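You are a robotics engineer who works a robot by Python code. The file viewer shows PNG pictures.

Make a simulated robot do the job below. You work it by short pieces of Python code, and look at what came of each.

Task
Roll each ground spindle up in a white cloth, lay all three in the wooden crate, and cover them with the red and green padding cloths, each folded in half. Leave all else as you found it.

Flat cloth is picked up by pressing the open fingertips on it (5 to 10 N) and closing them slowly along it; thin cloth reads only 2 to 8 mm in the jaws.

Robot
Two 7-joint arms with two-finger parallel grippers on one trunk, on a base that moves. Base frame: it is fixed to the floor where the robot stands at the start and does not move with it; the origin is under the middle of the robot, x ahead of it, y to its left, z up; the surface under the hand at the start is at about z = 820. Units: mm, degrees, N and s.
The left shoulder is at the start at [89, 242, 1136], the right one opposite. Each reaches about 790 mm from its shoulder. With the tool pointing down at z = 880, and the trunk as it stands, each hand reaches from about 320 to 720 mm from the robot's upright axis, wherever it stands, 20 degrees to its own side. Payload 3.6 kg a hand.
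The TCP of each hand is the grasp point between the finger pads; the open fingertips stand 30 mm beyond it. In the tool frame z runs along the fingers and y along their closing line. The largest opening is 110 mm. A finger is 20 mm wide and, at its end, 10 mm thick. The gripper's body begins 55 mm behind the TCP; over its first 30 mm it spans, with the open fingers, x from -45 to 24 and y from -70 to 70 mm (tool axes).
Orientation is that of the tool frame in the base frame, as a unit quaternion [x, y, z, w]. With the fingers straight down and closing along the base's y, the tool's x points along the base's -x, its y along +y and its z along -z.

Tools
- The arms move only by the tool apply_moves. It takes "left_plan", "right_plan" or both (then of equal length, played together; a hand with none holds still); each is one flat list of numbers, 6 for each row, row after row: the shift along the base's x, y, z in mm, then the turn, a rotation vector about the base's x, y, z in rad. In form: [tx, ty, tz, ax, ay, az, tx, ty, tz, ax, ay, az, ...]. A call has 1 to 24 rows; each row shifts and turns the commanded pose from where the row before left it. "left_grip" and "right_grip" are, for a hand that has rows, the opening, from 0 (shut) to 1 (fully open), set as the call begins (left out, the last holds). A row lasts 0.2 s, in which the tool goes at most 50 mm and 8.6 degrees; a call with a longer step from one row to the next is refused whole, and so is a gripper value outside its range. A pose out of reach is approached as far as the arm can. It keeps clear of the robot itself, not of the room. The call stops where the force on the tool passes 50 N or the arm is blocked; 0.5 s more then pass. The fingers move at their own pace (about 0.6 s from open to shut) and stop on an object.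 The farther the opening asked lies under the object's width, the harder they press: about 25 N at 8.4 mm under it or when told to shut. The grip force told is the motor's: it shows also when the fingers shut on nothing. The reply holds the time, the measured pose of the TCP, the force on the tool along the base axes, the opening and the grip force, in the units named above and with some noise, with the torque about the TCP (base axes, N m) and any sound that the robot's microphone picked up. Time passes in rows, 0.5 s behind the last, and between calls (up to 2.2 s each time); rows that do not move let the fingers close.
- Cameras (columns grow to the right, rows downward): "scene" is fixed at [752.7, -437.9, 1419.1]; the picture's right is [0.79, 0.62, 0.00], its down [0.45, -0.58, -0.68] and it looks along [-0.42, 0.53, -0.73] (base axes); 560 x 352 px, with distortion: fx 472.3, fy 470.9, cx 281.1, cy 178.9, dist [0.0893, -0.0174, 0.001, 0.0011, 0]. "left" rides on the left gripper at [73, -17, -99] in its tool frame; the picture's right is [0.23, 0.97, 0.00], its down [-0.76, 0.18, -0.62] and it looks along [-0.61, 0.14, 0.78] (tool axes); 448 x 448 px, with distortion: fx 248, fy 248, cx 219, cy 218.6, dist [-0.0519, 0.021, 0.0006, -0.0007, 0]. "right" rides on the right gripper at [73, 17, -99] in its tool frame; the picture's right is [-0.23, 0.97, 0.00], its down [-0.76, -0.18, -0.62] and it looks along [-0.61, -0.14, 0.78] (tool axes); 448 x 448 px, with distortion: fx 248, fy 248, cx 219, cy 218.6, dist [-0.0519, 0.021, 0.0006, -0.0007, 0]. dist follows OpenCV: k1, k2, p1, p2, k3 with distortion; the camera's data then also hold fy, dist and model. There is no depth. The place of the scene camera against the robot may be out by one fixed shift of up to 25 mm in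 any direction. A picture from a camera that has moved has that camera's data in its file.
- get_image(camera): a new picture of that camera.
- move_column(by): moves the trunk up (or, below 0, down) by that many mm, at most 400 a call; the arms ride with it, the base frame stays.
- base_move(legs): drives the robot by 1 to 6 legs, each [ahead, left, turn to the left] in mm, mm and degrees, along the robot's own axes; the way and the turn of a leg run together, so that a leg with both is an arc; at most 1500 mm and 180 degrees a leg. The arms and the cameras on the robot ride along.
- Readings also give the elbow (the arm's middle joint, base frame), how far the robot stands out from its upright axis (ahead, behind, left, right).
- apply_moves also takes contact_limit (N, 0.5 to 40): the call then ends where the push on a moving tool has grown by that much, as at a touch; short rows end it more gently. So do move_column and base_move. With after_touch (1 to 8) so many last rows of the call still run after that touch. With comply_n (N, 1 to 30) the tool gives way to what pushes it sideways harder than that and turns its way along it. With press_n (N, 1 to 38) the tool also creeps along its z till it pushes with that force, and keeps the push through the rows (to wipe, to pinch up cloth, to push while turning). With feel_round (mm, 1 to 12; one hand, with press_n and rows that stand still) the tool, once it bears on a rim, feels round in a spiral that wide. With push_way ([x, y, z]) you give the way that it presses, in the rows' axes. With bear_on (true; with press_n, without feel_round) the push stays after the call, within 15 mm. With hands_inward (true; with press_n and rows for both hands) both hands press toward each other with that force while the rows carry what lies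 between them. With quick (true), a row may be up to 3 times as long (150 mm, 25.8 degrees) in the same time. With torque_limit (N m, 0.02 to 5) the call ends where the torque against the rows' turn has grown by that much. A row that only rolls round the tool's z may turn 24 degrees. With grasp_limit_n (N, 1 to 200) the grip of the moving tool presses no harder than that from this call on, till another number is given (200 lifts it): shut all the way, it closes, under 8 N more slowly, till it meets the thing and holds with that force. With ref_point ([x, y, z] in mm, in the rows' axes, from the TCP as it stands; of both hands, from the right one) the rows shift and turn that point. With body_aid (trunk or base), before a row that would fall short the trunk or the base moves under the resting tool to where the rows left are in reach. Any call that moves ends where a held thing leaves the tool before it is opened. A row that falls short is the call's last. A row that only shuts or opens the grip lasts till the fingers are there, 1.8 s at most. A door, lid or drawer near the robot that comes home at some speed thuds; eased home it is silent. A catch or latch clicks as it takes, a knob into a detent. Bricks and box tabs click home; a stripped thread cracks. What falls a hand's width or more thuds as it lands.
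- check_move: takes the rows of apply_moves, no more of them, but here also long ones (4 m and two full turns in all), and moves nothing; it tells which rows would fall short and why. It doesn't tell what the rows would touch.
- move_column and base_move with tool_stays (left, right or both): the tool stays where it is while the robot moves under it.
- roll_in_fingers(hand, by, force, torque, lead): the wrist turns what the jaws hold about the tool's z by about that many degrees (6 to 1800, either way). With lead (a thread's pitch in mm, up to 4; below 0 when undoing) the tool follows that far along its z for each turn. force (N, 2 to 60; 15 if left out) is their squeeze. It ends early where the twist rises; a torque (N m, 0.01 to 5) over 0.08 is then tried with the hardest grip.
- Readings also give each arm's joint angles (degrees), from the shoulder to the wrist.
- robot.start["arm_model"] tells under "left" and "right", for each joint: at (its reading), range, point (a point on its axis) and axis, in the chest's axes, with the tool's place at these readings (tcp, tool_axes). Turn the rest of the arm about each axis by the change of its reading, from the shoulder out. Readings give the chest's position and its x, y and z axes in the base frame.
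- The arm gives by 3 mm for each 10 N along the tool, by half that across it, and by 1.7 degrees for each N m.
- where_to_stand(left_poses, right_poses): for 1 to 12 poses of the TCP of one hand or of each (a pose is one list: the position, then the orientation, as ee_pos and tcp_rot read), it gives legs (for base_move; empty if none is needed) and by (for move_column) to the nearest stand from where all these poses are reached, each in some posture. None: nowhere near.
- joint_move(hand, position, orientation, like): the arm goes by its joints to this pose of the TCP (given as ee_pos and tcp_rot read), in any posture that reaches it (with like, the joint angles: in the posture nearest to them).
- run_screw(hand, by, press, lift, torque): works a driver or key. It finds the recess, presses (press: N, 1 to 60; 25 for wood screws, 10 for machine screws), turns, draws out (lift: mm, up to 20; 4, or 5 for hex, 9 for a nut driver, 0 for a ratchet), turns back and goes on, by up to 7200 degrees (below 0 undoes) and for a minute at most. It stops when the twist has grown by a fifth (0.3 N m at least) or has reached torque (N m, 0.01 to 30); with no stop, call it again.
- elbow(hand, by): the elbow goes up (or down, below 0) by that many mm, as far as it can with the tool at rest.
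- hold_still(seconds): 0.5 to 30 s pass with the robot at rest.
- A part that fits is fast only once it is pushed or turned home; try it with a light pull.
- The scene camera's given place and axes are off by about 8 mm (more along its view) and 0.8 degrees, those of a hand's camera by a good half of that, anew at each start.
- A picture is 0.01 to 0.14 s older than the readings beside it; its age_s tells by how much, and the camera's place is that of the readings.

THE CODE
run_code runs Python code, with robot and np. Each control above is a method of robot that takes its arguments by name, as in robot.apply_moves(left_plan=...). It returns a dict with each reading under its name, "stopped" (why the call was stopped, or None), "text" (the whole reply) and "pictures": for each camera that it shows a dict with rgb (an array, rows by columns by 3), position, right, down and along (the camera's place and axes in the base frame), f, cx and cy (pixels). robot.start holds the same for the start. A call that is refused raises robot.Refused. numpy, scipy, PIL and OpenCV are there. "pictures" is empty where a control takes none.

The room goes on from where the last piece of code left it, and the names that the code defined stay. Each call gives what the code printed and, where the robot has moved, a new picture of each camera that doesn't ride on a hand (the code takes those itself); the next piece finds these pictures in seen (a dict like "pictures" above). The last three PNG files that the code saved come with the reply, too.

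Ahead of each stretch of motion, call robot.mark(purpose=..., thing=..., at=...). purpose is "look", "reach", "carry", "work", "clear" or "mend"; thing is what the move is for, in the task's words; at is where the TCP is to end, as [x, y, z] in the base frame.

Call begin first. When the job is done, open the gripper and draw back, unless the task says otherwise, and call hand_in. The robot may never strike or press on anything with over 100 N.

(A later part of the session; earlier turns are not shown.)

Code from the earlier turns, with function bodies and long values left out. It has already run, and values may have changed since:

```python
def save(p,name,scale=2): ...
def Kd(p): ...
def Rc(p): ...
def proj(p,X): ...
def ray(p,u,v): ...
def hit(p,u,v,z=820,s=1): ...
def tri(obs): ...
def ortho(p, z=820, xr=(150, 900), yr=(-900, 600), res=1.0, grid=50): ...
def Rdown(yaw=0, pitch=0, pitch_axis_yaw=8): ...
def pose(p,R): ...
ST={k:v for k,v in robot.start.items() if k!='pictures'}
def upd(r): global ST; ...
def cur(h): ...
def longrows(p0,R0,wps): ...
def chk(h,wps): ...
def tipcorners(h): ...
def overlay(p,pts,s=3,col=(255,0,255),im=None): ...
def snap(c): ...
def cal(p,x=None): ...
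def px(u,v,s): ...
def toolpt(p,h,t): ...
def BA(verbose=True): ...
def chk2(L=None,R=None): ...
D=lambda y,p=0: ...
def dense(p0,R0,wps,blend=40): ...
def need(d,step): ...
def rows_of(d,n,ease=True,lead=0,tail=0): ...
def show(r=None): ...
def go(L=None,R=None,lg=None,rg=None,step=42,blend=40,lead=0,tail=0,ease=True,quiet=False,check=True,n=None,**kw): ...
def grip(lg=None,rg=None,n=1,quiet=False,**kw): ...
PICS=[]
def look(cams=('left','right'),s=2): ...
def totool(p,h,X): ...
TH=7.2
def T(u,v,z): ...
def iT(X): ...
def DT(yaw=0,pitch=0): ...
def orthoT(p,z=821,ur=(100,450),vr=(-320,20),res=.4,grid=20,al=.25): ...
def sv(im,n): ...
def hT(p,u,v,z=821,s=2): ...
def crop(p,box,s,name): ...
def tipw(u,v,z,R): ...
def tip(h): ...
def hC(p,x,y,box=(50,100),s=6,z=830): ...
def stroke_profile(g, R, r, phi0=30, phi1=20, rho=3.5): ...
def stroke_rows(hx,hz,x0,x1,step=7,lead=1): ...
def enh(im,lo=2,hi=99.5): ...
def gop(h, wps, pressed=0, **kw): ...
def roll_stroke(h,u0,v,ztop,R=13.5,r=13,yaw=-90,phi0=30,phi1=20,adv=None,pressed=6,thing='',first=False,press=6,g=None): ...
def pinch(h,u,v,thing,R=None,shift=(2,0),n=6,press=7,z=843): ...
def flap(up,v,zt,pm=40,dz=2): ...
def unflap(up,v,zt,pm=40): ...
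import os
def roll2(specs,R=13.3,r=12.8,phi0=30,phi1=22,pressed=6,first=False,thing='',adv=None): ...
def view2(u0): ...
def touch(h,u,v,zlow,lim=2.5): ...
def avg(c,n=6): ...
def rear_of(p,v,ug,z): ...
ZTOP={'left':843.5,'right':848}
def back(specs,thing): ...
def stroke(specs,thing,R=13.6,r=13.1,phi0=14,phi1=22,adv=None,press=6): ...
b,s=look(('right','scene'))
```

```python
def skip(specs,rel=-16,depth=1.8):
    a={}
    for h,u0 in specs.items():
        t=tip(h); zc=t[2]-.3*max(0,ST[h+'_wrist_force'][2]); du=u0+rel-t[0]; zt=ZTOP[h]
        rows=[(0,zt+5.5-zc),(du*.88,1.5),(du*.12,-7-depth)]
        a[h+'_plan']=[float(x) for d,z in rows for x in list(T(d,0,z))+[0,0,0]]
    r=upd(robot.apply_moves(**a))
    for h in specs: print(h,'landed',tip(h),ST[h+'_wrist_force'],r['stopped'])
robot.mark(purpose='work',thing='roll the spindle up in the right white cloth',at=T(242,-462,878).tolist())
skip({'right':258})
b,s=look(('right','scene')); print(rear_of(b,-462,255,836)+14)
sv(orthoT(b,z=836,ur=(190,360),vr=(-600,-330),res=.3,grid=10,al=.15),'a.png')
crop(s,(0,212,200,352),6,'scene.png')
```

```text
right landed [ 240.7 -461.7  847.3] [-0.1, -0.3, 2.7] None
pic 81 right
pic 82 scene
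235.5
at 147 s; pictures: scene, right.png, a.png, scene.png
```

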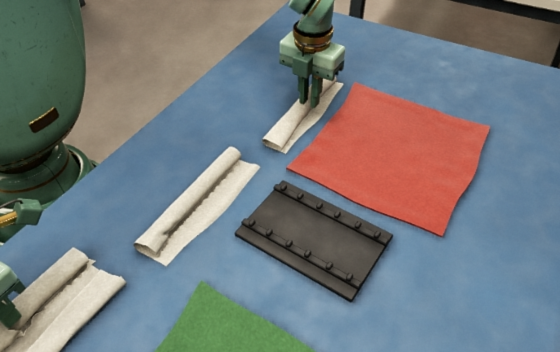

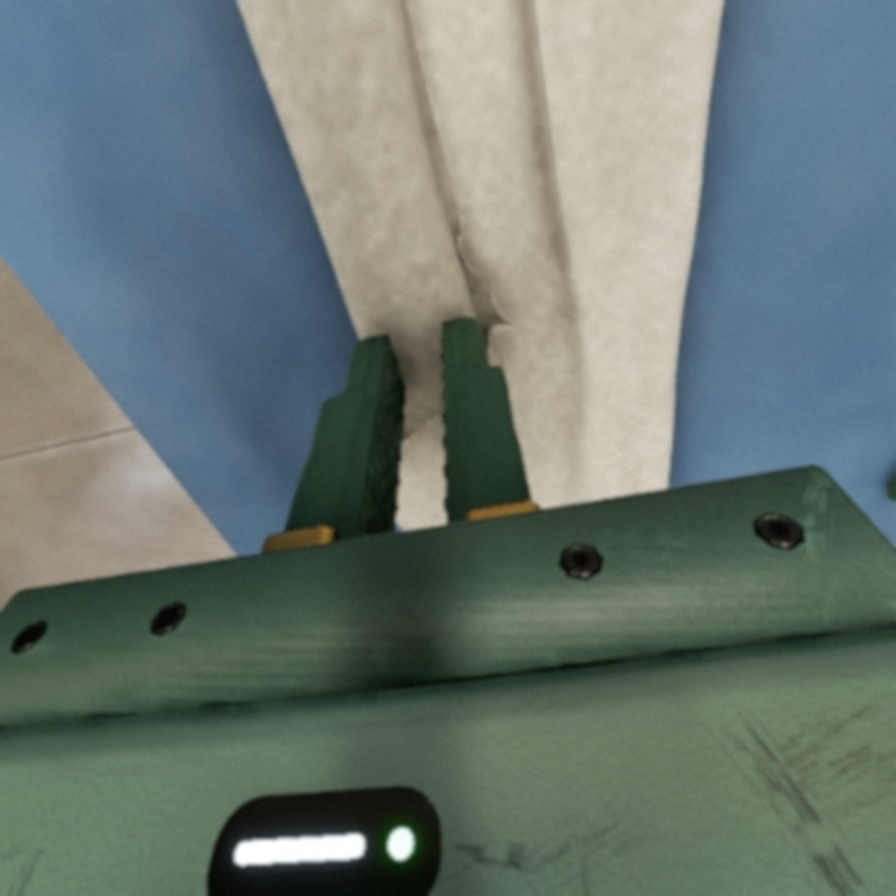

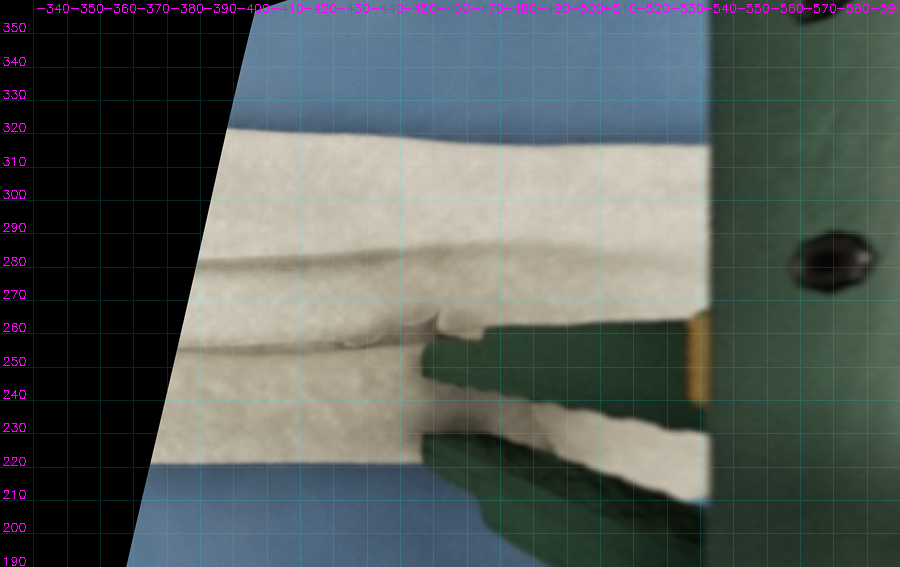

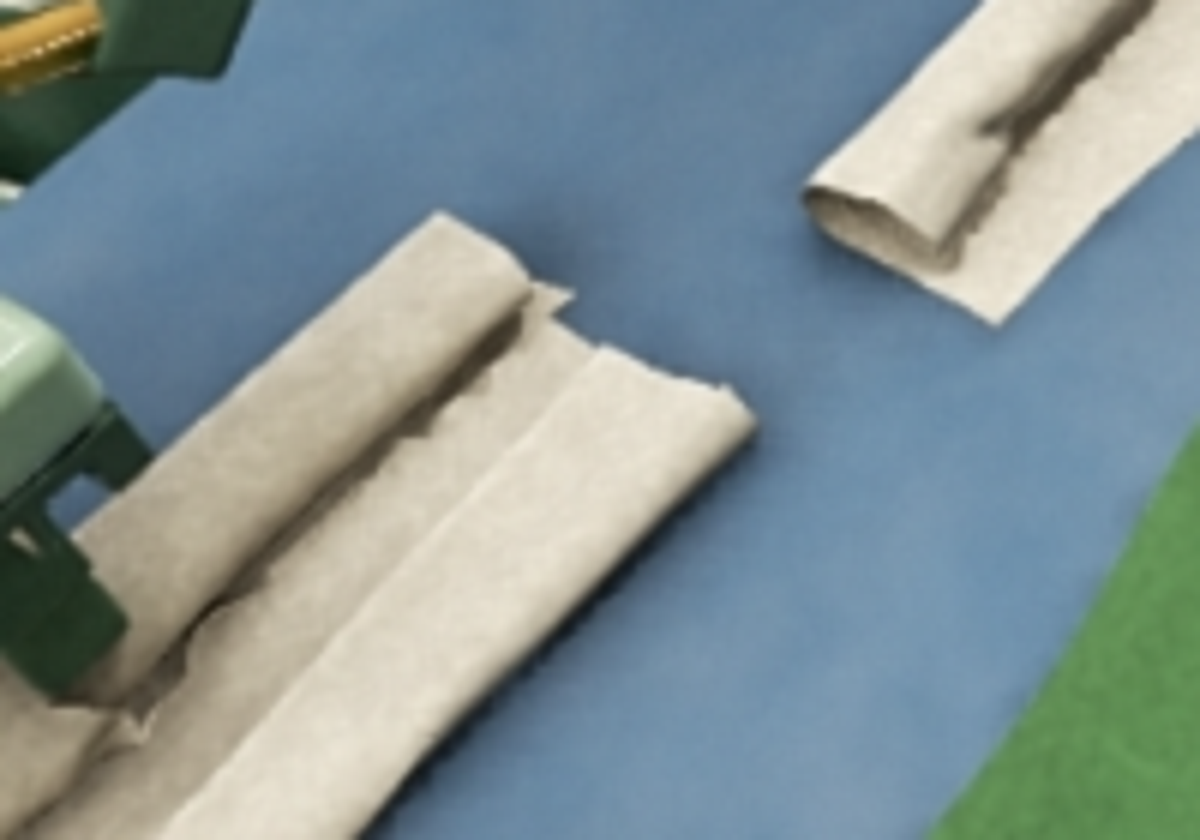

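```python
def shovel(ur,v,zt,g=44,ps=33,clear=1.0,gap=0):
    s,c=np.sin(np.radians(ps)),np.cos(np.radians(ps))
    ze=zt+6.5*s+3.5-3.5*c+clear
    return tipw(ur-10.6-gap+g/2*c,v,ze+g/2*s,DT(-90,-ps))
for ps in(33,28):
    print(ps,chk2(R=[tipw(236,-462,830,DT(-90)),shovel(232,-462,822.6,ps=ps,clear=4),shovel(330,-462,822.6,ps=ps),tipw(330,-462,829,DT(-90))]))
print(chk2(R=[tipw(300,-300,930,DT(-90)),shovel(295,-163,822.6),shovel(360,-163,822.6)]))
print(chk2(L=[shovel(335,136,818),shovel(380,136,818)]))
```

```text
33 every row is in reach
28 every row is in reach
every row is in reach
every row is in reach
at 147 s; pictures: scene
```

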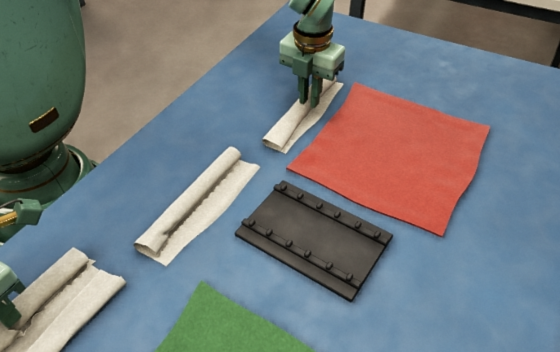

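```python
robot.mark(purpose='work',thing='roll the spindle up in the right white cloth',at=shovel(228,-462,822.6)[0].tolist())
w=[tipw(236,-462,831,DT(-90)),shovel(228,-462,822.6,clear=5)]
d=dense(*cur('right'),w,3); p0,R0=cur('right')
first=list(w[0][0]-p0+np.array([0,0,.8]))+[0,0,0]
rest=rows_of(dense(w[0][0],R0,w[1:],0),6)
r=upd(robot.apply_moves(right_plan=[float(x) for x in first]+[float(x) for x in rest.ravel()],right_grip=44/110)); show(r); print(tip('right'))
r=go(R=[shovel(228,-462,822.6,clear=-4)],step=2,ease=False,contact_limit=2,quiet=True); print(tip('right'),ST['right_wrist_force'],r['stopped'])
b,s=look(('right','scene'))
sv(orthoT(b,z=836,ur=(190,360),vr=(-600,-330),res=.3,grid=10,al=.15),'a.png')
crop(s,(0,212,200,352),6,'scene.png')
```

```text
left [343.2 181.3 872.2] rpy [  0.2  -0.  -82.7] w 13.8 g 0.1 F [-0.7, 0.2, 1.2] T [-0.01, -0.02, 0.0] q [79.9, 48.6, -72.1, 88.1, 112.2, -111.1, -16.8]
right [ 277.8 -430.7  868.4] rpy [ 30.2  -0.3 -82.8] w 43.8 g 0.1 F [1.9, -1.8, -0.3] T [0.22, 0.25, 0.14] q [127.2, 68.6, -146.6, 142.0, -164.0, 69.6, -18.6]
t 148.9 stopped None base [-162.6, -194.2, 7.1]
>> right hand out of reach, approached as far as the arm can: row 7 (row 7: joint 3, 4, 5 at its end (1 is at the shoulder); short by 2.0 mm and 3.0 degrees)
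>> right joints allow a turn about the tool's z of: [200.0, -150.0]
[ 236.7 -462.2  842.5]
[ 238.9 -463.6  840.6] [2.1, -1.5, -0.4] None
pic 83 right
pic 84 scene
at 152 s; pictures: scene, right.png, a.png, scene.png
```

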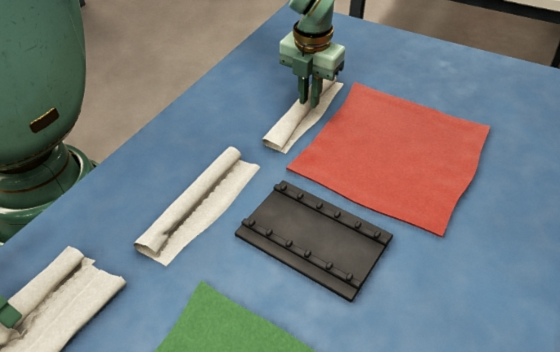

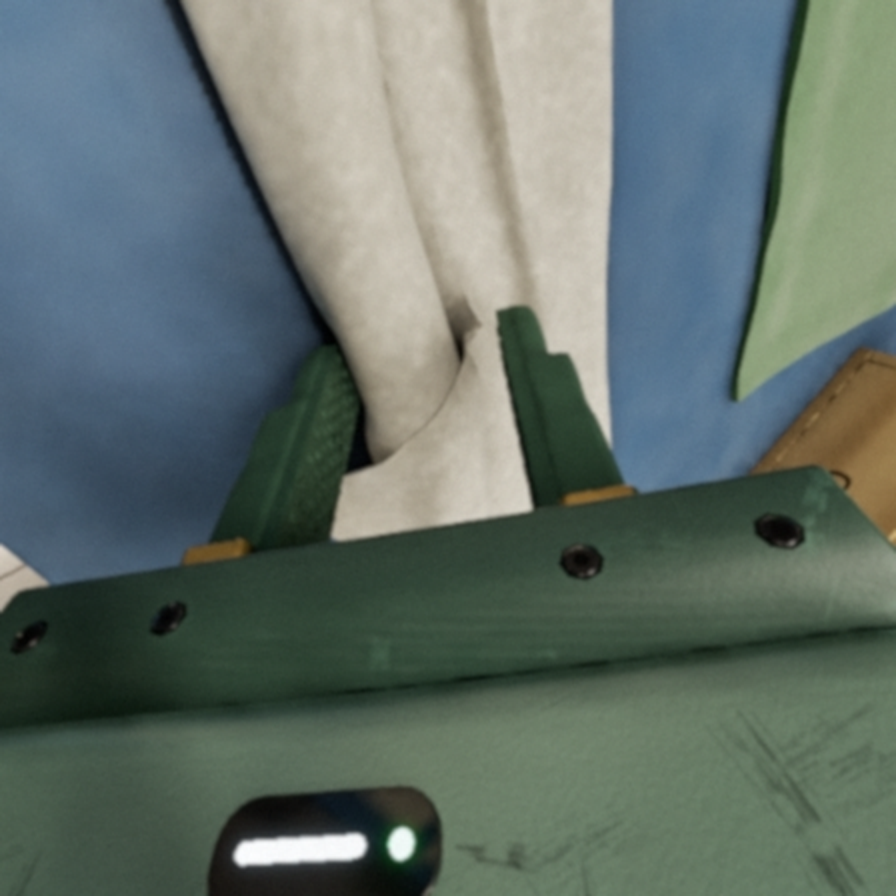

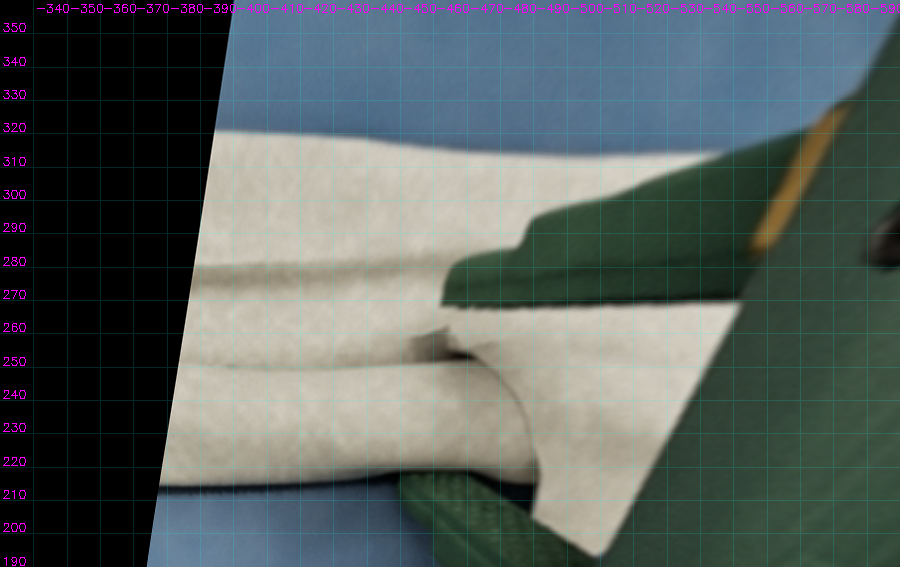

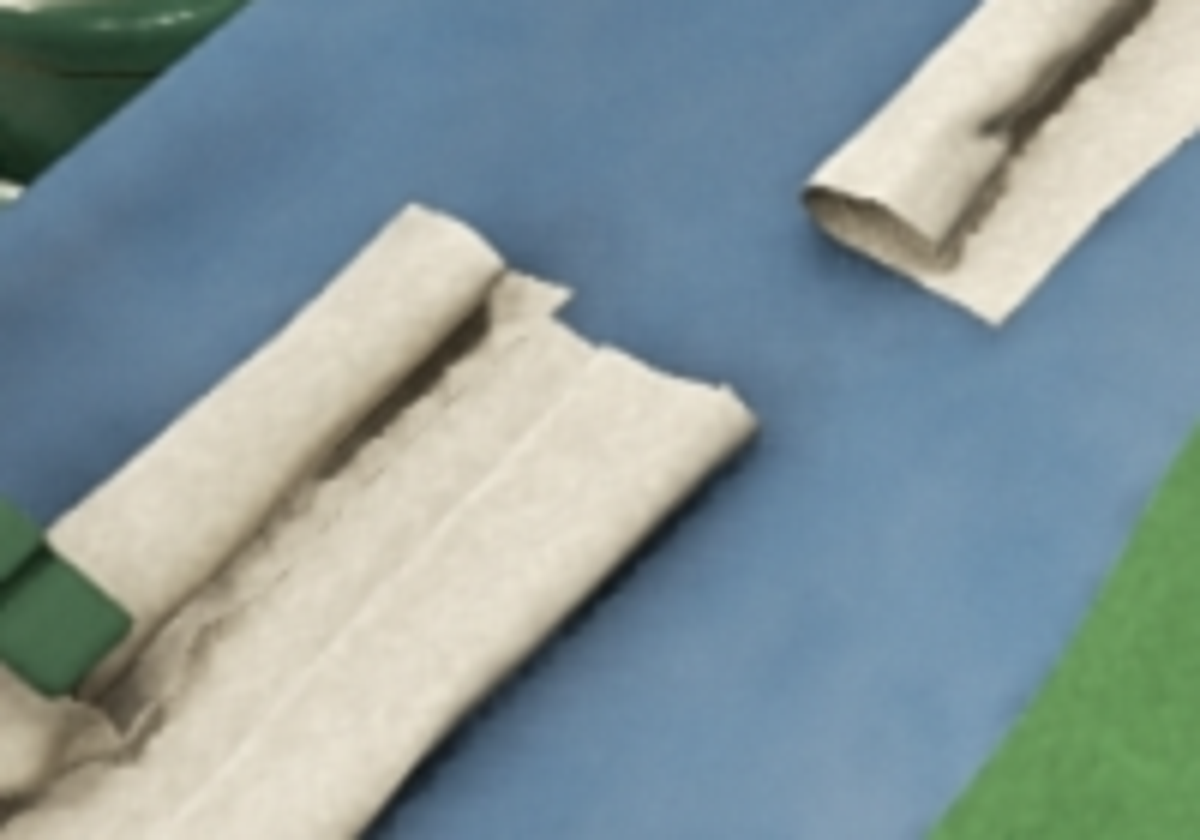

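```python
print(r['text'][-500:]); show()
w=[shovel(268,-462,822.6,ps=30,clear=2)]
robot.mark(purpose='work',thing='roll the spindle up in the right white cloth',at=w[0][0].tolist())
r=go(R=w,step=7); print(tip('right'))
b,s=look(('right','scene'))
sv(orthoT(b,z=836,ur=(190,360),vr=(-600,-330),res=.3,grid=10,al=.15),'a.png')
crop(s,(0,212,200,352),6,'scene.png')
```

```text
ue: [0.18, 0.26, 0.13]
right_gripper_width: 43.8
right_grip_force: 0.1
right_joint angles: [122.9, 71.7, -141.8, 141.4, -164.0, 69.6, -21.7]
right_elbow: [106.0, -694.1, 1158.1]
right joints allow a turn about the tool's z of: [0.0, 0.0]
trunk travel left (down, up): [-253.0, 510.0]
robot x, y, heading: [-162.6, -194.2, 7.1]
stands out: [610.0, 290.0, 530.0, 600.0]
chest position: [-95.1, -183.6, 1139.8]
chest axes: [[0.9732, 0.1248, -0.1931], [-0.1272, 0.9919, 0.0001], [0.1916, 0.0244, 0.9812]]
left [343.2 181.4 872.2] rpy [  0.2  -0.  -82.7] w 13.8 g 0.2 F [-0.6, 0.0, 1.2] T [0.01, -0.02, 0.0] q [80.0, 48.7, -72.1, 88.2, 112.3, -111.2, -16.7]
right [ 280.1 -432.3  866.4] rpy [ 30.5   0.8 -82.7] w 43.8 g 0.1 F [2.1, -1.5, -0.4] T [0.18, 0.26, 0.13] q [122.9, 71.7, -141.8, 141.4, -164.0, 69.6, -21.7]
left [343.1 181.3 872.2] rpy [  0.2  -0.  -82.7] w 13.8 g 0.4 F [-0.7, 0.0, 1.8] T [0.01, -0.03, 0.01] q [80.0, 48.7, -72.1, 88.1, 112.3, -111.2, -16.8]
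right [ 316.  -425.   864.5] rpy [ 30.2  -0.3 -82.8] w 44.0 g 0.3 F [0.7, -1.7, 2.3] T [0.17, 0.4, 0.12] q [112.5, 68.5, -127.9, 134.3, -158.9, 70.6, -27.2]
t 153.5 stopped None base [-162.6, -194.2, 7.1]
>> right joints allow a turn about the tool's z of: [220.0, -150.0]
[ 275.3 -461.4  838.6]
pic 85 right
pic 86 scene
at 154 s; pictures: scene, right.png, a.png, scene.png
```

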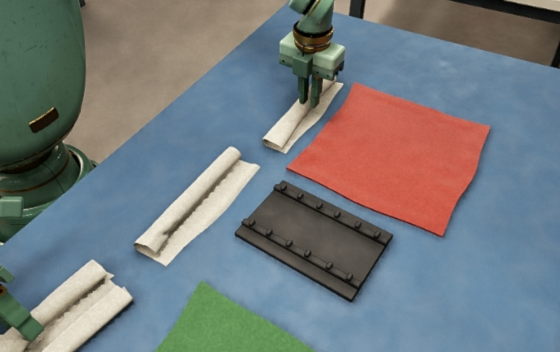

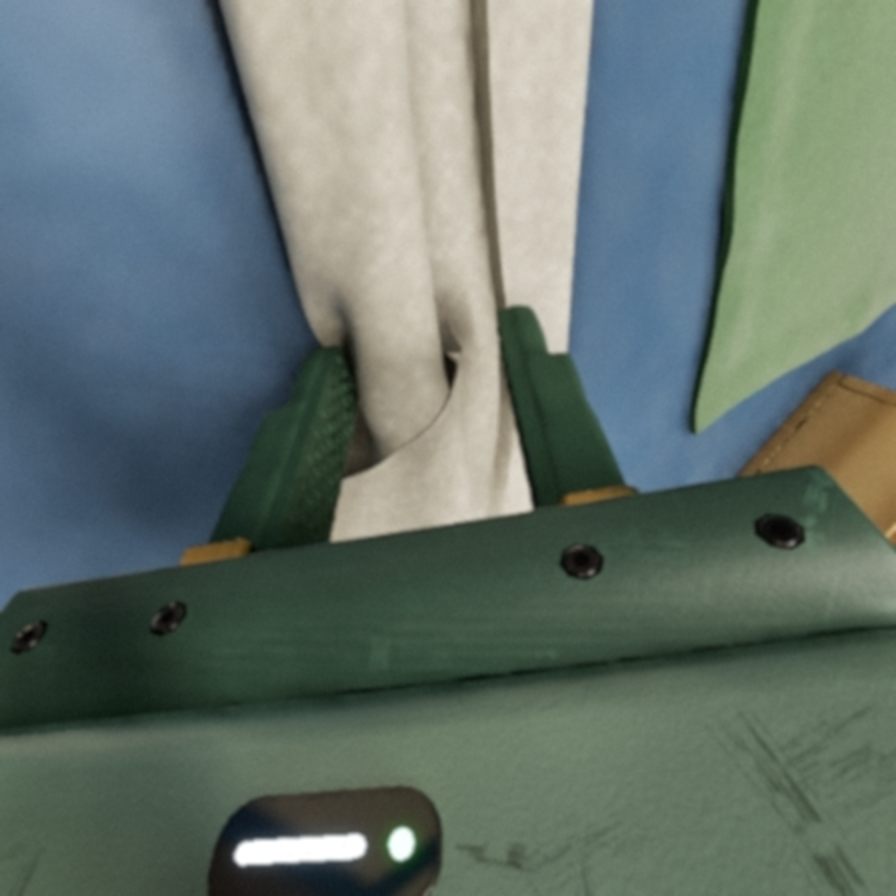

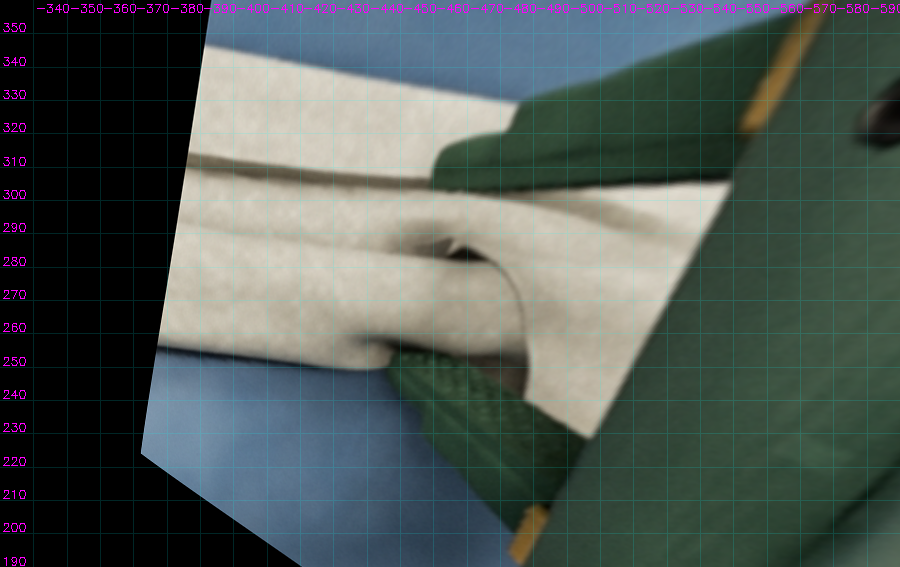

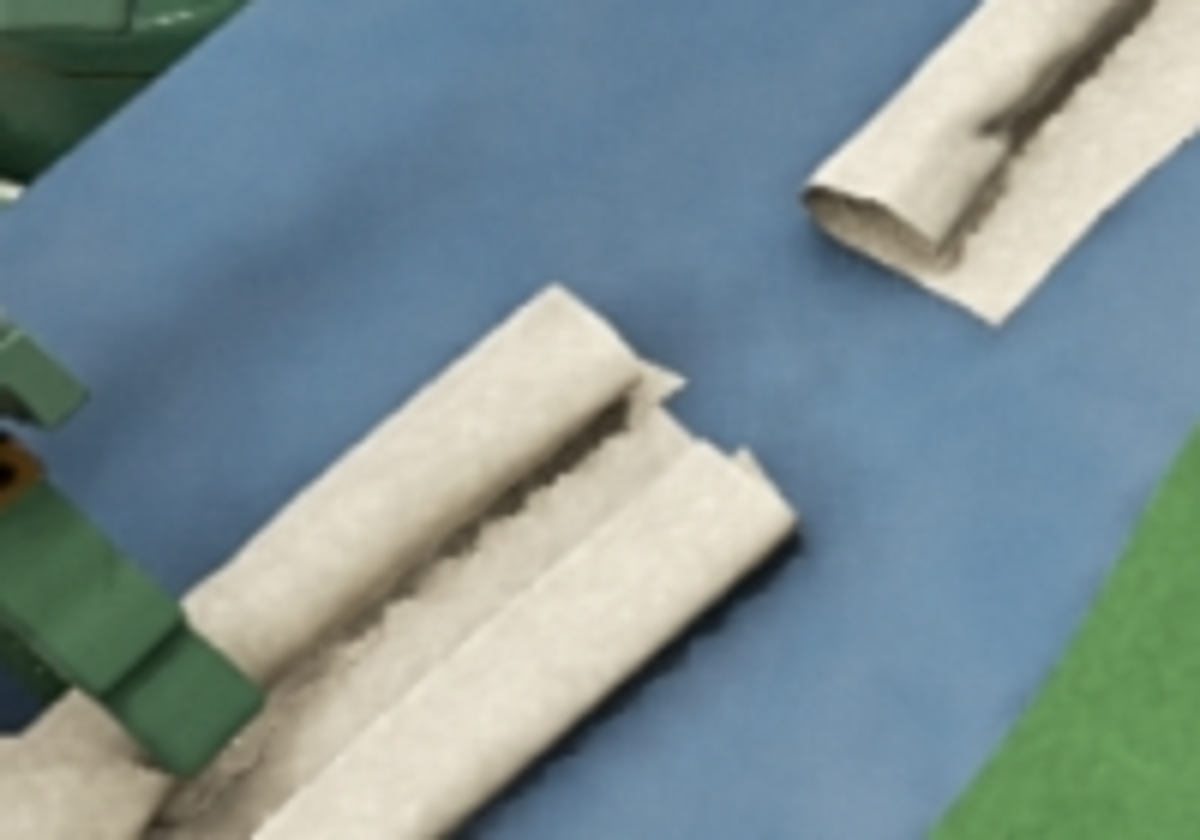

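```python
def DY(yaw,pitch): return Rdown(-90+TH+yaw,pitch,TH+yaw)
def nudge(h,n,yaw,f=7,up=7,back_=2.5):
    d=np.array([np.cos(np.radians(yaw)),np.sin(np.radians(yaw))]); rows=[]
    for i in range(n):
        for a,z in((f,up),(f,up),(-back_,-2*up)): rows+=[float(x) for x in T(a*d[0],a*d[1],z)]+[0.,0.,0.]
    r=upd(robot.apply_moves(**{h+'_plan':rows})); print(tip(h),ST[h+'_wrist_force'],r['stopped'],[l for l in r['text'].split('\n') if 'reach' in l]); return r
# first nudge doubles as the change of lean: edge of the rear pad goes from (256.3,827.6) up and forward
edge=lambda ue,ve,ze,ps,yaw:tipw(ue+22*np.cos(np.radians(ps))*np.cos(np.radians(yaw)),ve+22*np.cos(np.radians(ps))*np.sin(np.radians(yaw)),ze+22*np.sin(np.radians(ps)),DY(yaw,-ps))
robot.mark(purpose='work',thing='roll the spindle up in the right white cloth',at=edge(291,-466,829,22,-6)[0].tolist())
go(R=[edge(255,-461.5,832,28,-2),edge(269,-463,843.5,22,-6),edge(267,-463,829.5,22,-6)],n=5,ease=False,blend=0)
nudge('right',2,-6)
b,s=look(('right','scene'))
sv(orthoT(b,z=836,ur=(230,400),vr=(-600,-330),res=.3,grid=10,al=.15),'a.png')
crop(s,(0,212,200,352),6,'scene.png')
```

```text
left [343.1 181.4 872.2] rpy [  0.2  -0.  -82.7] w 13.8 g 0.1 F [-0.8, 0.1, 1.5] T [-0.02, -0.04, 0.01] q [80.0, 48.7, -72.1, 88.2, 112.3, -111.2, -16.8]
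right [ 333.5 -425.8  865.5] rpy [ 21.9  -0.  -88.5] w 44.0 g 0.4 F [0.1, -1.6, 0.0] T [0.21, 0.19, 0.09] q [113.8, 63.8, -124.9, 126.7, -143.4, 72.7, -31.2]
t 155.8 stopped None base [-162.6, -194.2, 7.1]
>> right joints allow a turn about the tool's z of: [220.0, -150.0]
[ 311.4 -468.3  839.1] [-0.2, -1.1, 2.8] None []
pic 87 right
pic 88 scene
at 158 s; pictures: scene, right.png, a.png, scene.png
```

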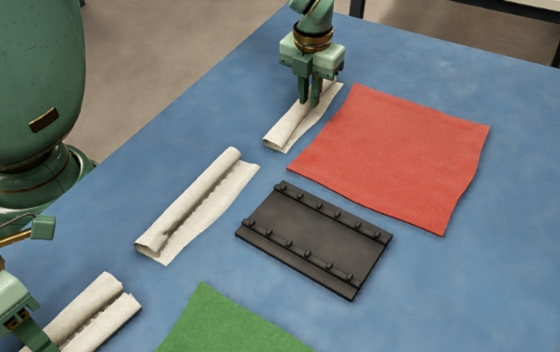

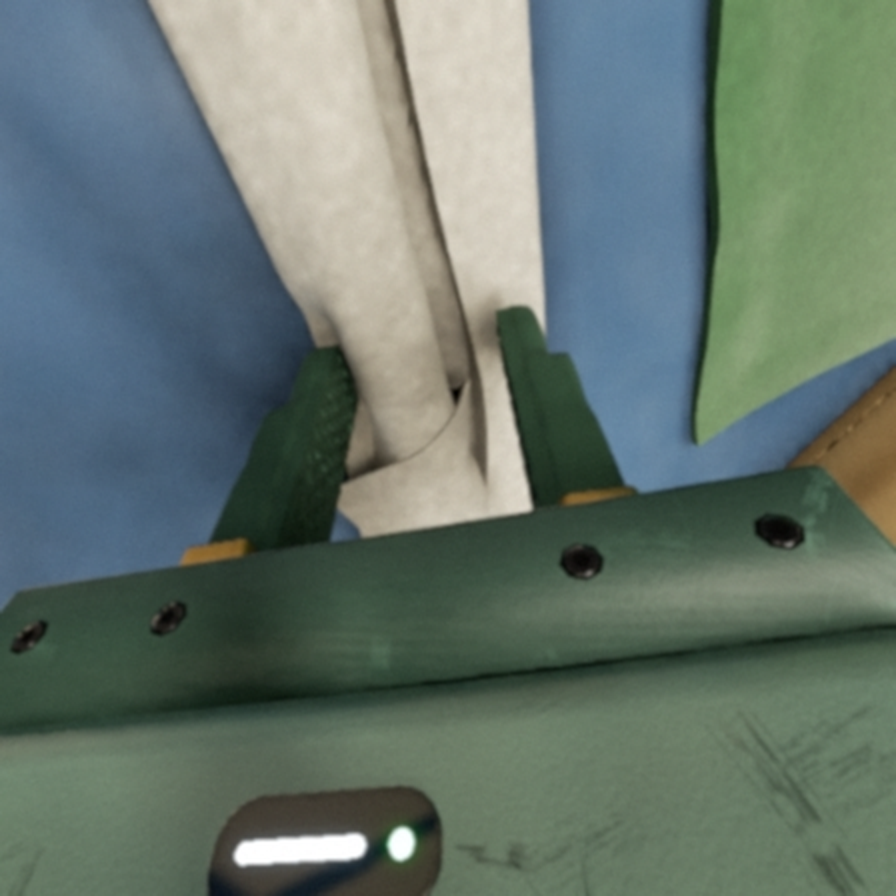

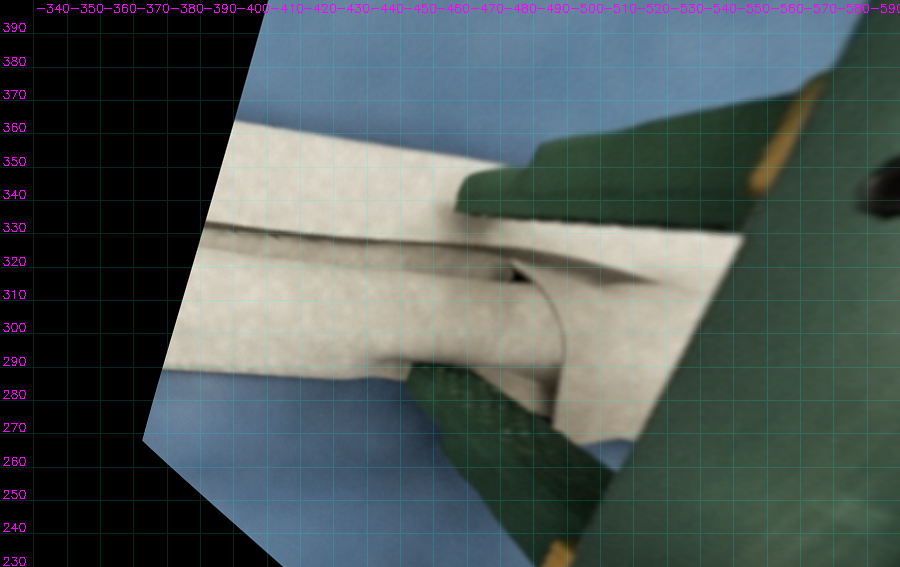

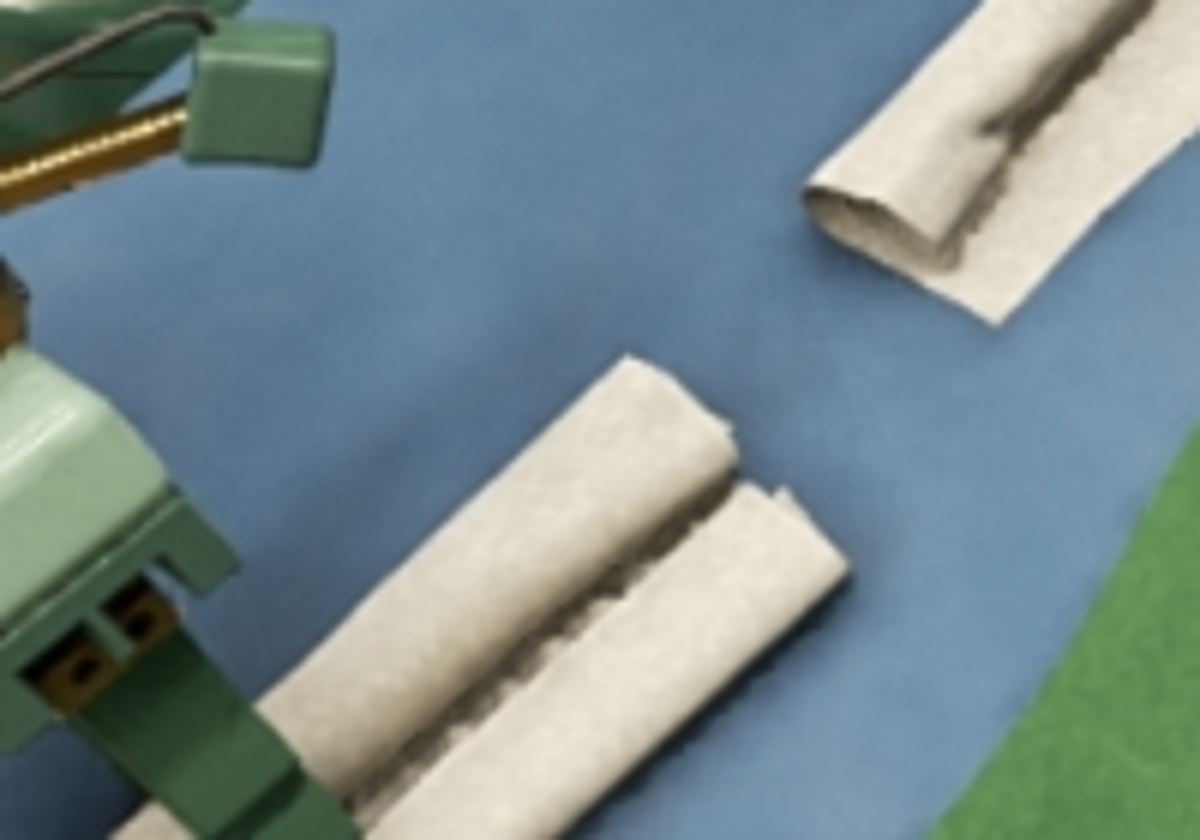

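```python
vv=lambda u:-465-(u-291)*np.tan(np.radians(6))
P=[(293,834,19),(297,839,14),(303,843,9),(310,846.2,4),(318.5,847.4,0),(327.3,847.6,0),(334,847.6,0),(340.5,847.6,0),(348,847.2,0),(355,846,0)]
w=[edge(u,vv(u),z,ps,-6) for u,z,ps in P]
p0,R0=cur('right'); p0=p0-np.array([0,0,1.2])
robot.mark(purpose='work',thing='roll the spindle up in the right white cloth',at=w[-1][0].tolist())
r=upd(robot.apply_moves(right_plan=longrows(p0,R0,w))); show(r); print(tip('right'))
b,s=look(('right','scene'))
sv(orthoT(b,z=836,ur=(260,430),vr=(-600,-330),res=.3,grid=10,al=.15),'a.png')
crop(s,(0,212,200,352),6,'scene.png')
```

```text
left [342.9 181.5 872.2] rpy [  0.2  -0.  -82.7] w 13.8 g 0.4 F [-0.7, -0.1, 1.1] T [0.0, -0.05, 0.0] q [79.7, 48.5, -72.1, 87.9, 112.0, -110.9, -17.0]
right [ 433.3 -422.2  879.5] rpy [ -0.3   0.2 -88.9] w 43.6 g 0.1 F [0.7, -0.4, 8.0] T [-0.06, 0.21, 0.03] q [111.6, 44.0, -119.8, 83.9, -102.4, 81.6, -71.4]
t 160.6 stopped None base [-162.6, -194.2, 7.1]
>> right joints allow a turn about the tool's z of: [250.0, -100.0]
[ 376.8 -473.1  849.5]
pic 89 right
pic 90 scene
at 161 s; pictures: scene, right.png, a.png, scene.png
```

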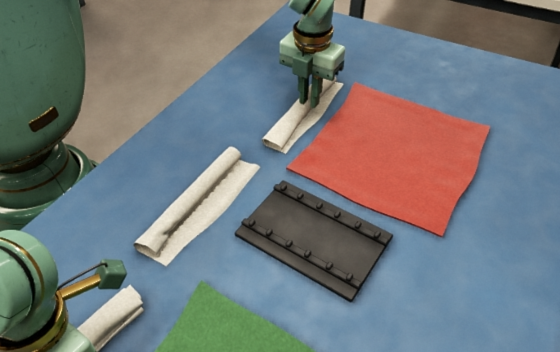

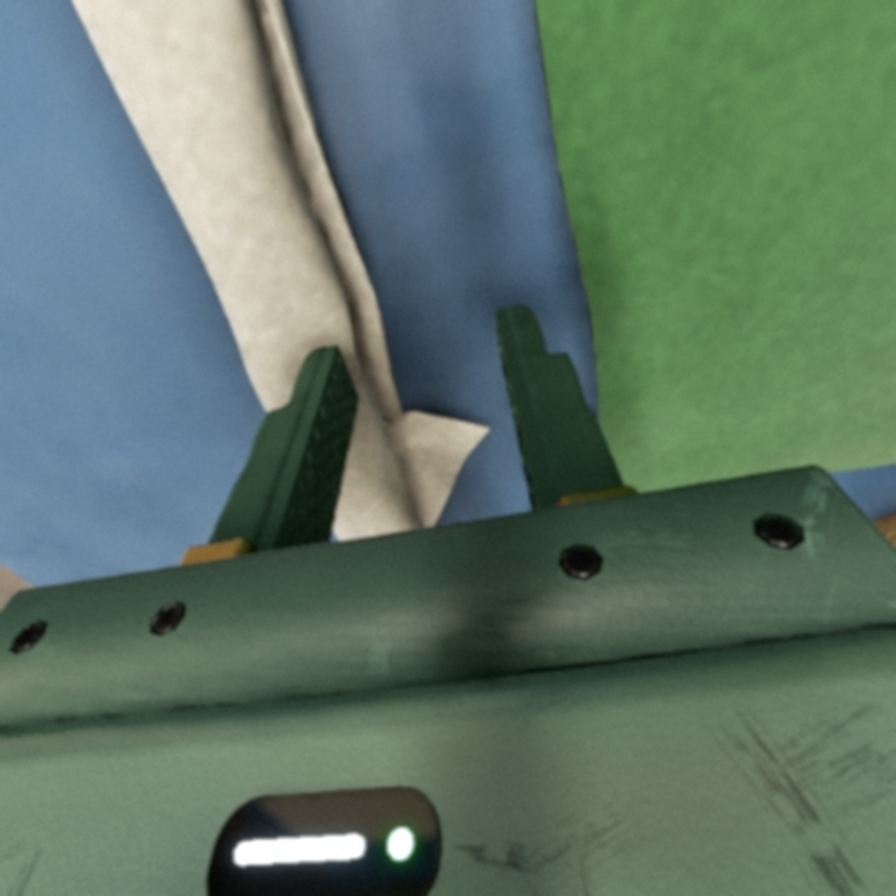

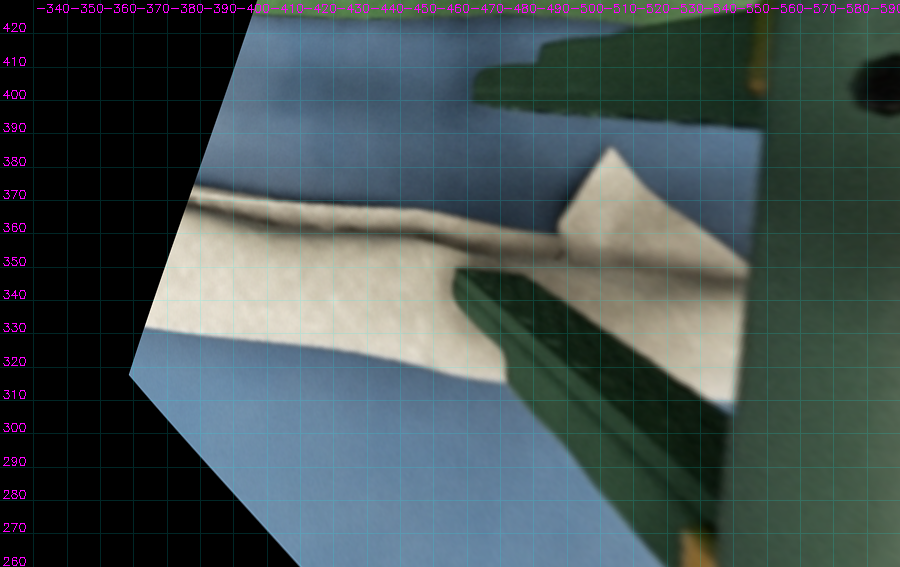

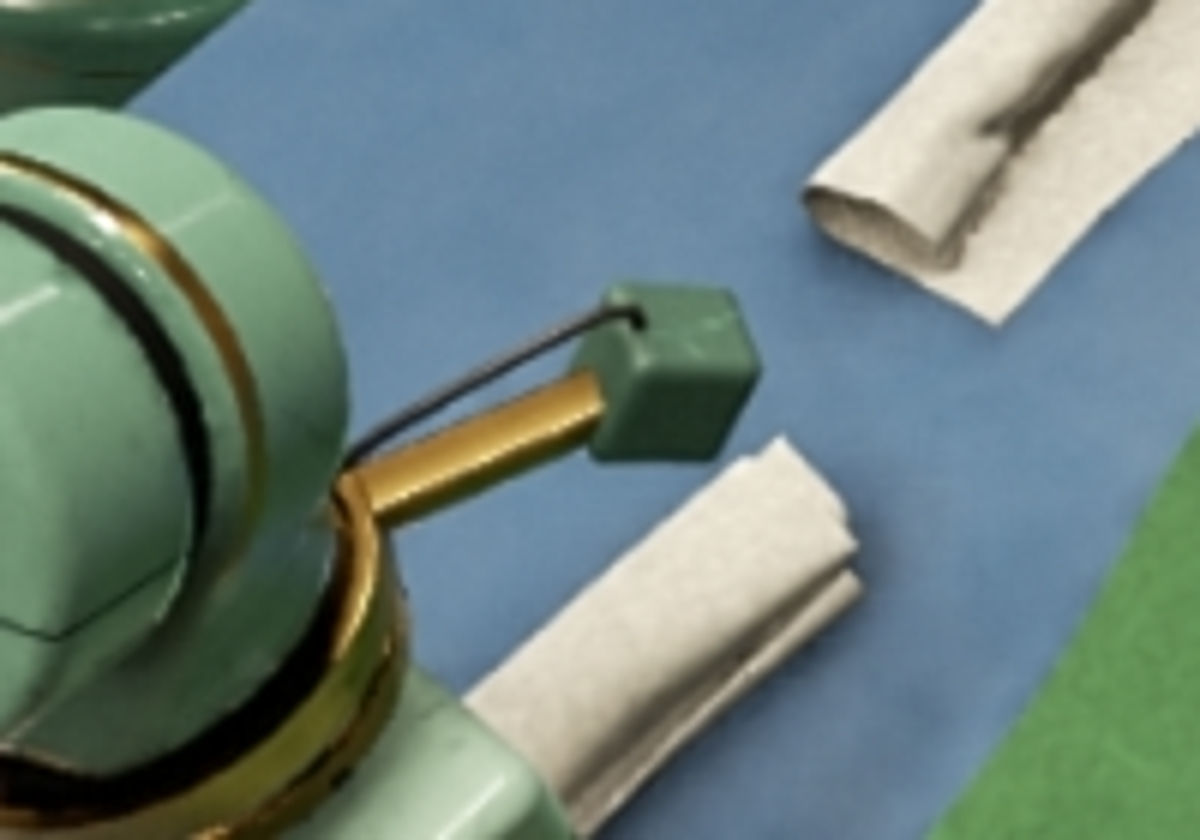

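```python
c6,s6=np.cos(np.radians(-6)),np.sin(np.radians(-6))
def rowsY(P): return [float(x) for a,z in P for x in list(T(a*c6,a*s6,z))+[0,0,0]]
robot.mark(purpose='work',thing='roll the spindle up in the right white cloth',at=T(310,-466,879).tolist())
r=upd(robot.apply_moves(right_plan=rowsY([(3,10),(-48,2),(-22,-2),(0,-9)]))); show(r); print(tip('right'))
b,s=look(('right','scene'))
sv(orthoT(b,z=836,ur=(260,430),vr=(-600,-330),res=.3,grid=10,al=.15),'a.png')
crop(s,(0,212,200,352),6,'scene.png')
```

```text
left [343.1 181.6 872.4] rpy [  0.2  -0.  -82.7] w 13.8 g 0.2 F [-0.4, 0.0, 0.1] T [-0.01, -0.03, 0.01] q [79.7, 48.5, -72.1, 87.9, 112.0, -110.9, -17.0]
right [ 367.4 -423.9  880. ] rpy [  0.5   0.2 -88.9] w 43.8 g 0.0 F [-0.5, 0.2, 7.6] T [-0.04, -0.25, 0.0] q [115.0, 53.0, -121.4, 103.6, -109.6, 80.6, -59.1]
t 161.7 stopped None base [-162.6, -194.2, 7.1]
>> right joints allow a turn about the tool's z of: [240.0, -110.0]
[ 311.6 -466.5  850. ]
pic 91 right
pic 92 scene
at 162 s; pictures: scene, right.png, a.png, scene.png
```

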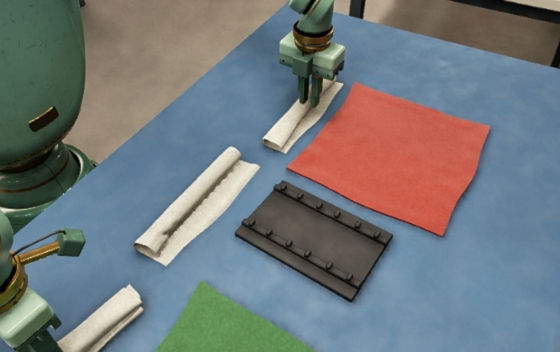

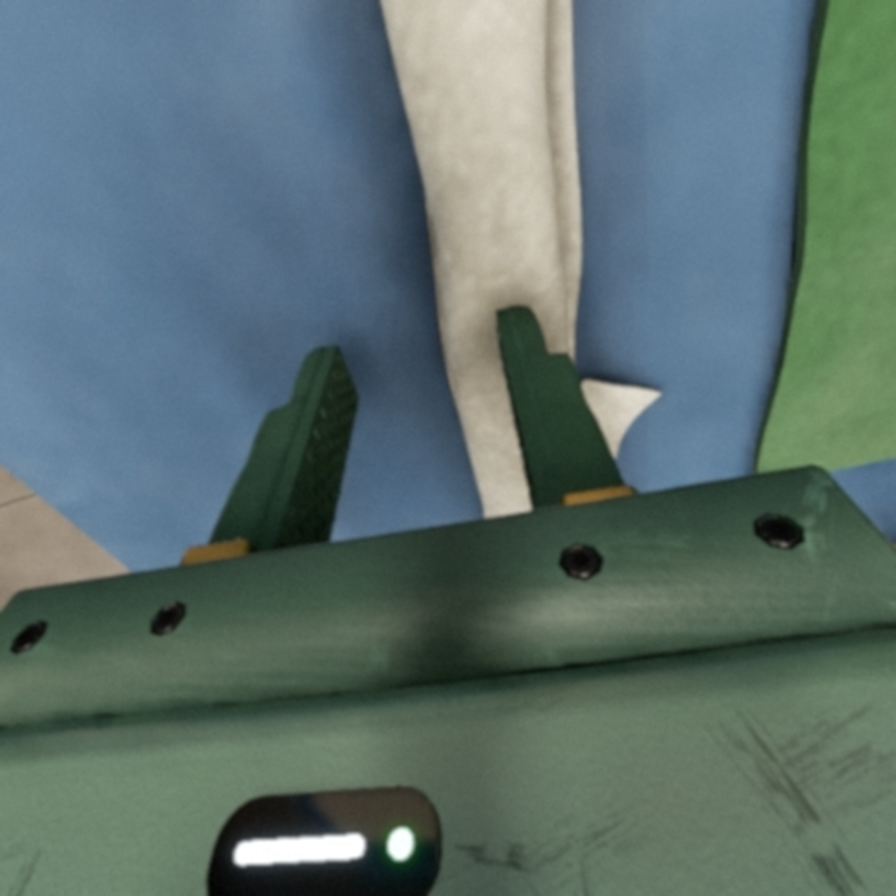

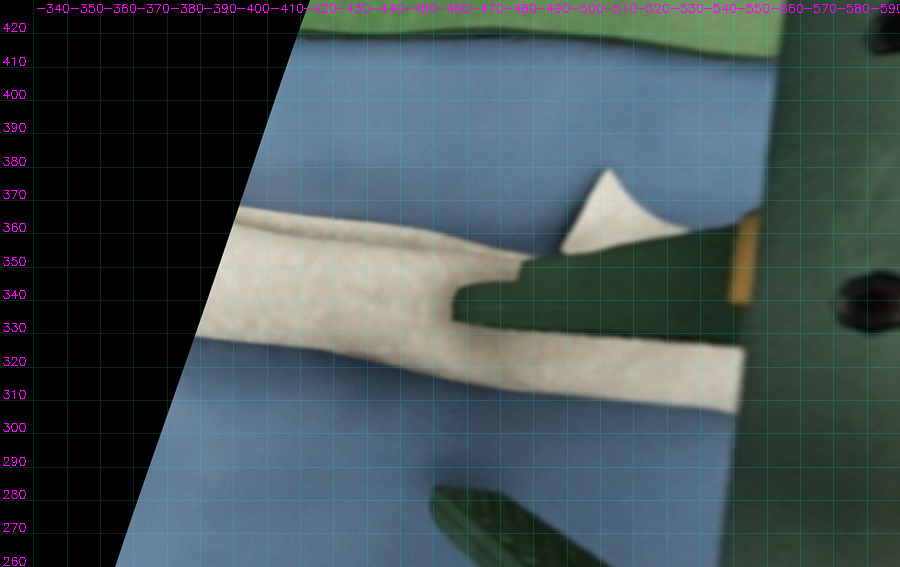

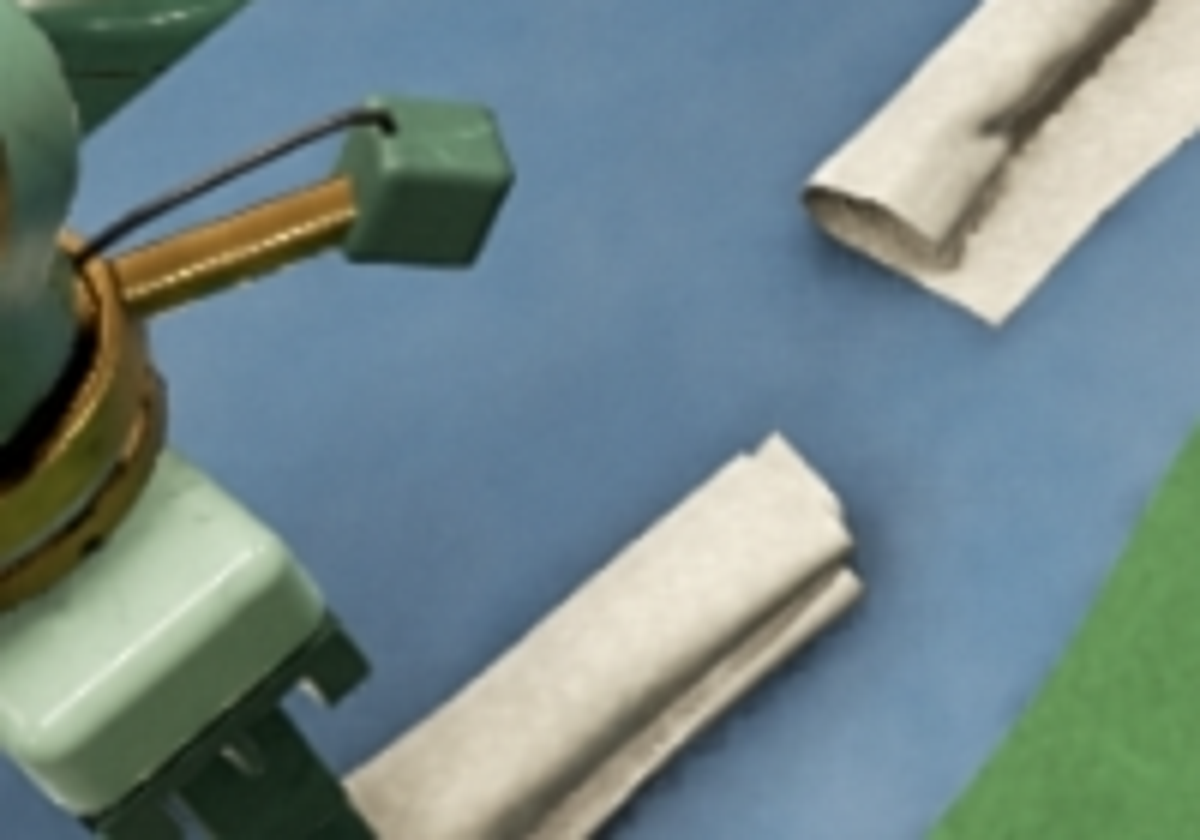

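```python
YW=-8; cy,sy=np.cos(np.radians(YW)),np.sin(np.radians(YW))
robot.mark(purpose='work',thing='roll the spindle up in the right white cloth',at=T(377,-473,879).tolist())
gop('right',[tipw(313,-466,859,DY(-6,0))],pressed=7.6,n=1,ease=False,quiet=True)
go(R=[tipw(323,-464,859,DY(YW,0)),tipw(323.5,-464,854,DY(YW,0))],rg=14/110,step=6,blend=2,quiet=True)
b=snap('right'); PICS.append(b); sv(orthoT(b,z=836,ur=(280,400),vr=(-560,-360),res=.25,grid=10,al=.15),'b.png')
r=go(R=[tipw(323.5,-464,843,DY(YW,0))],step=3,ease=False,contact_limit=2.5,quiet=True); print(tip('right'),ST['right_wrist_force'],r['stopped'])
hx,hz,rx,rel=stroke_profile(14,14.3,13.6,12,16)
def stroke_rowsY(hx,hz,yaw,step=7,lead=1,x1=None):
    x1=hx[-1] if x1 is None else x1
    n=int(np.ceil((x1-hx[0])/step)); xs=np.linspace(hx[0],x1,n+1); zs=np.interp(xs,hx,hz); c,s=np.cos(np.radians(yaw)),np.sin(np.radians(yaw))
    rows=[0.]*(6*lead)
    for i in range(n): rows+=[float(v) for v in T((xs[i+1]-xs[i])*c,(xs[i+1]-xs[i])*s,zs[i+1]-zs[i])]+[0.,0.,0.]
    return rows
if r['stopped'] and tip('right')[2]>847:
    r=upd(robot.apply_moves(right_plan=stroke_rowsY(hx,hz,YW),press_n=6)); print(tip('right'),ST['right_wrist_force'],rx[-1])
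b,s=look(('right','scene'))
sv(orthoT(b,z=836,ur=(280,450),vr=(-600,-330),res=.3,grid=10,al=.15),'a.png')
crop(s,(0,212,200,352),6,'scene.png'); os.remove('right.png')
```

```text
[ 323.6 -464.6  850.7] [-0.2, 0.1, 0.6] stopped in row 3 (right hand): the force on the tool changed by as much as was asked; the commanded pose now lies on the row's line, as far along as the tool got
[ 393.6 -473.6  849.7] [-0.4, 0.7, 8.3] 34.55011553091475
pic 94 right
pic 95 scene
at 168 s; pictures: scene, b.png, a.png, scene.png
```

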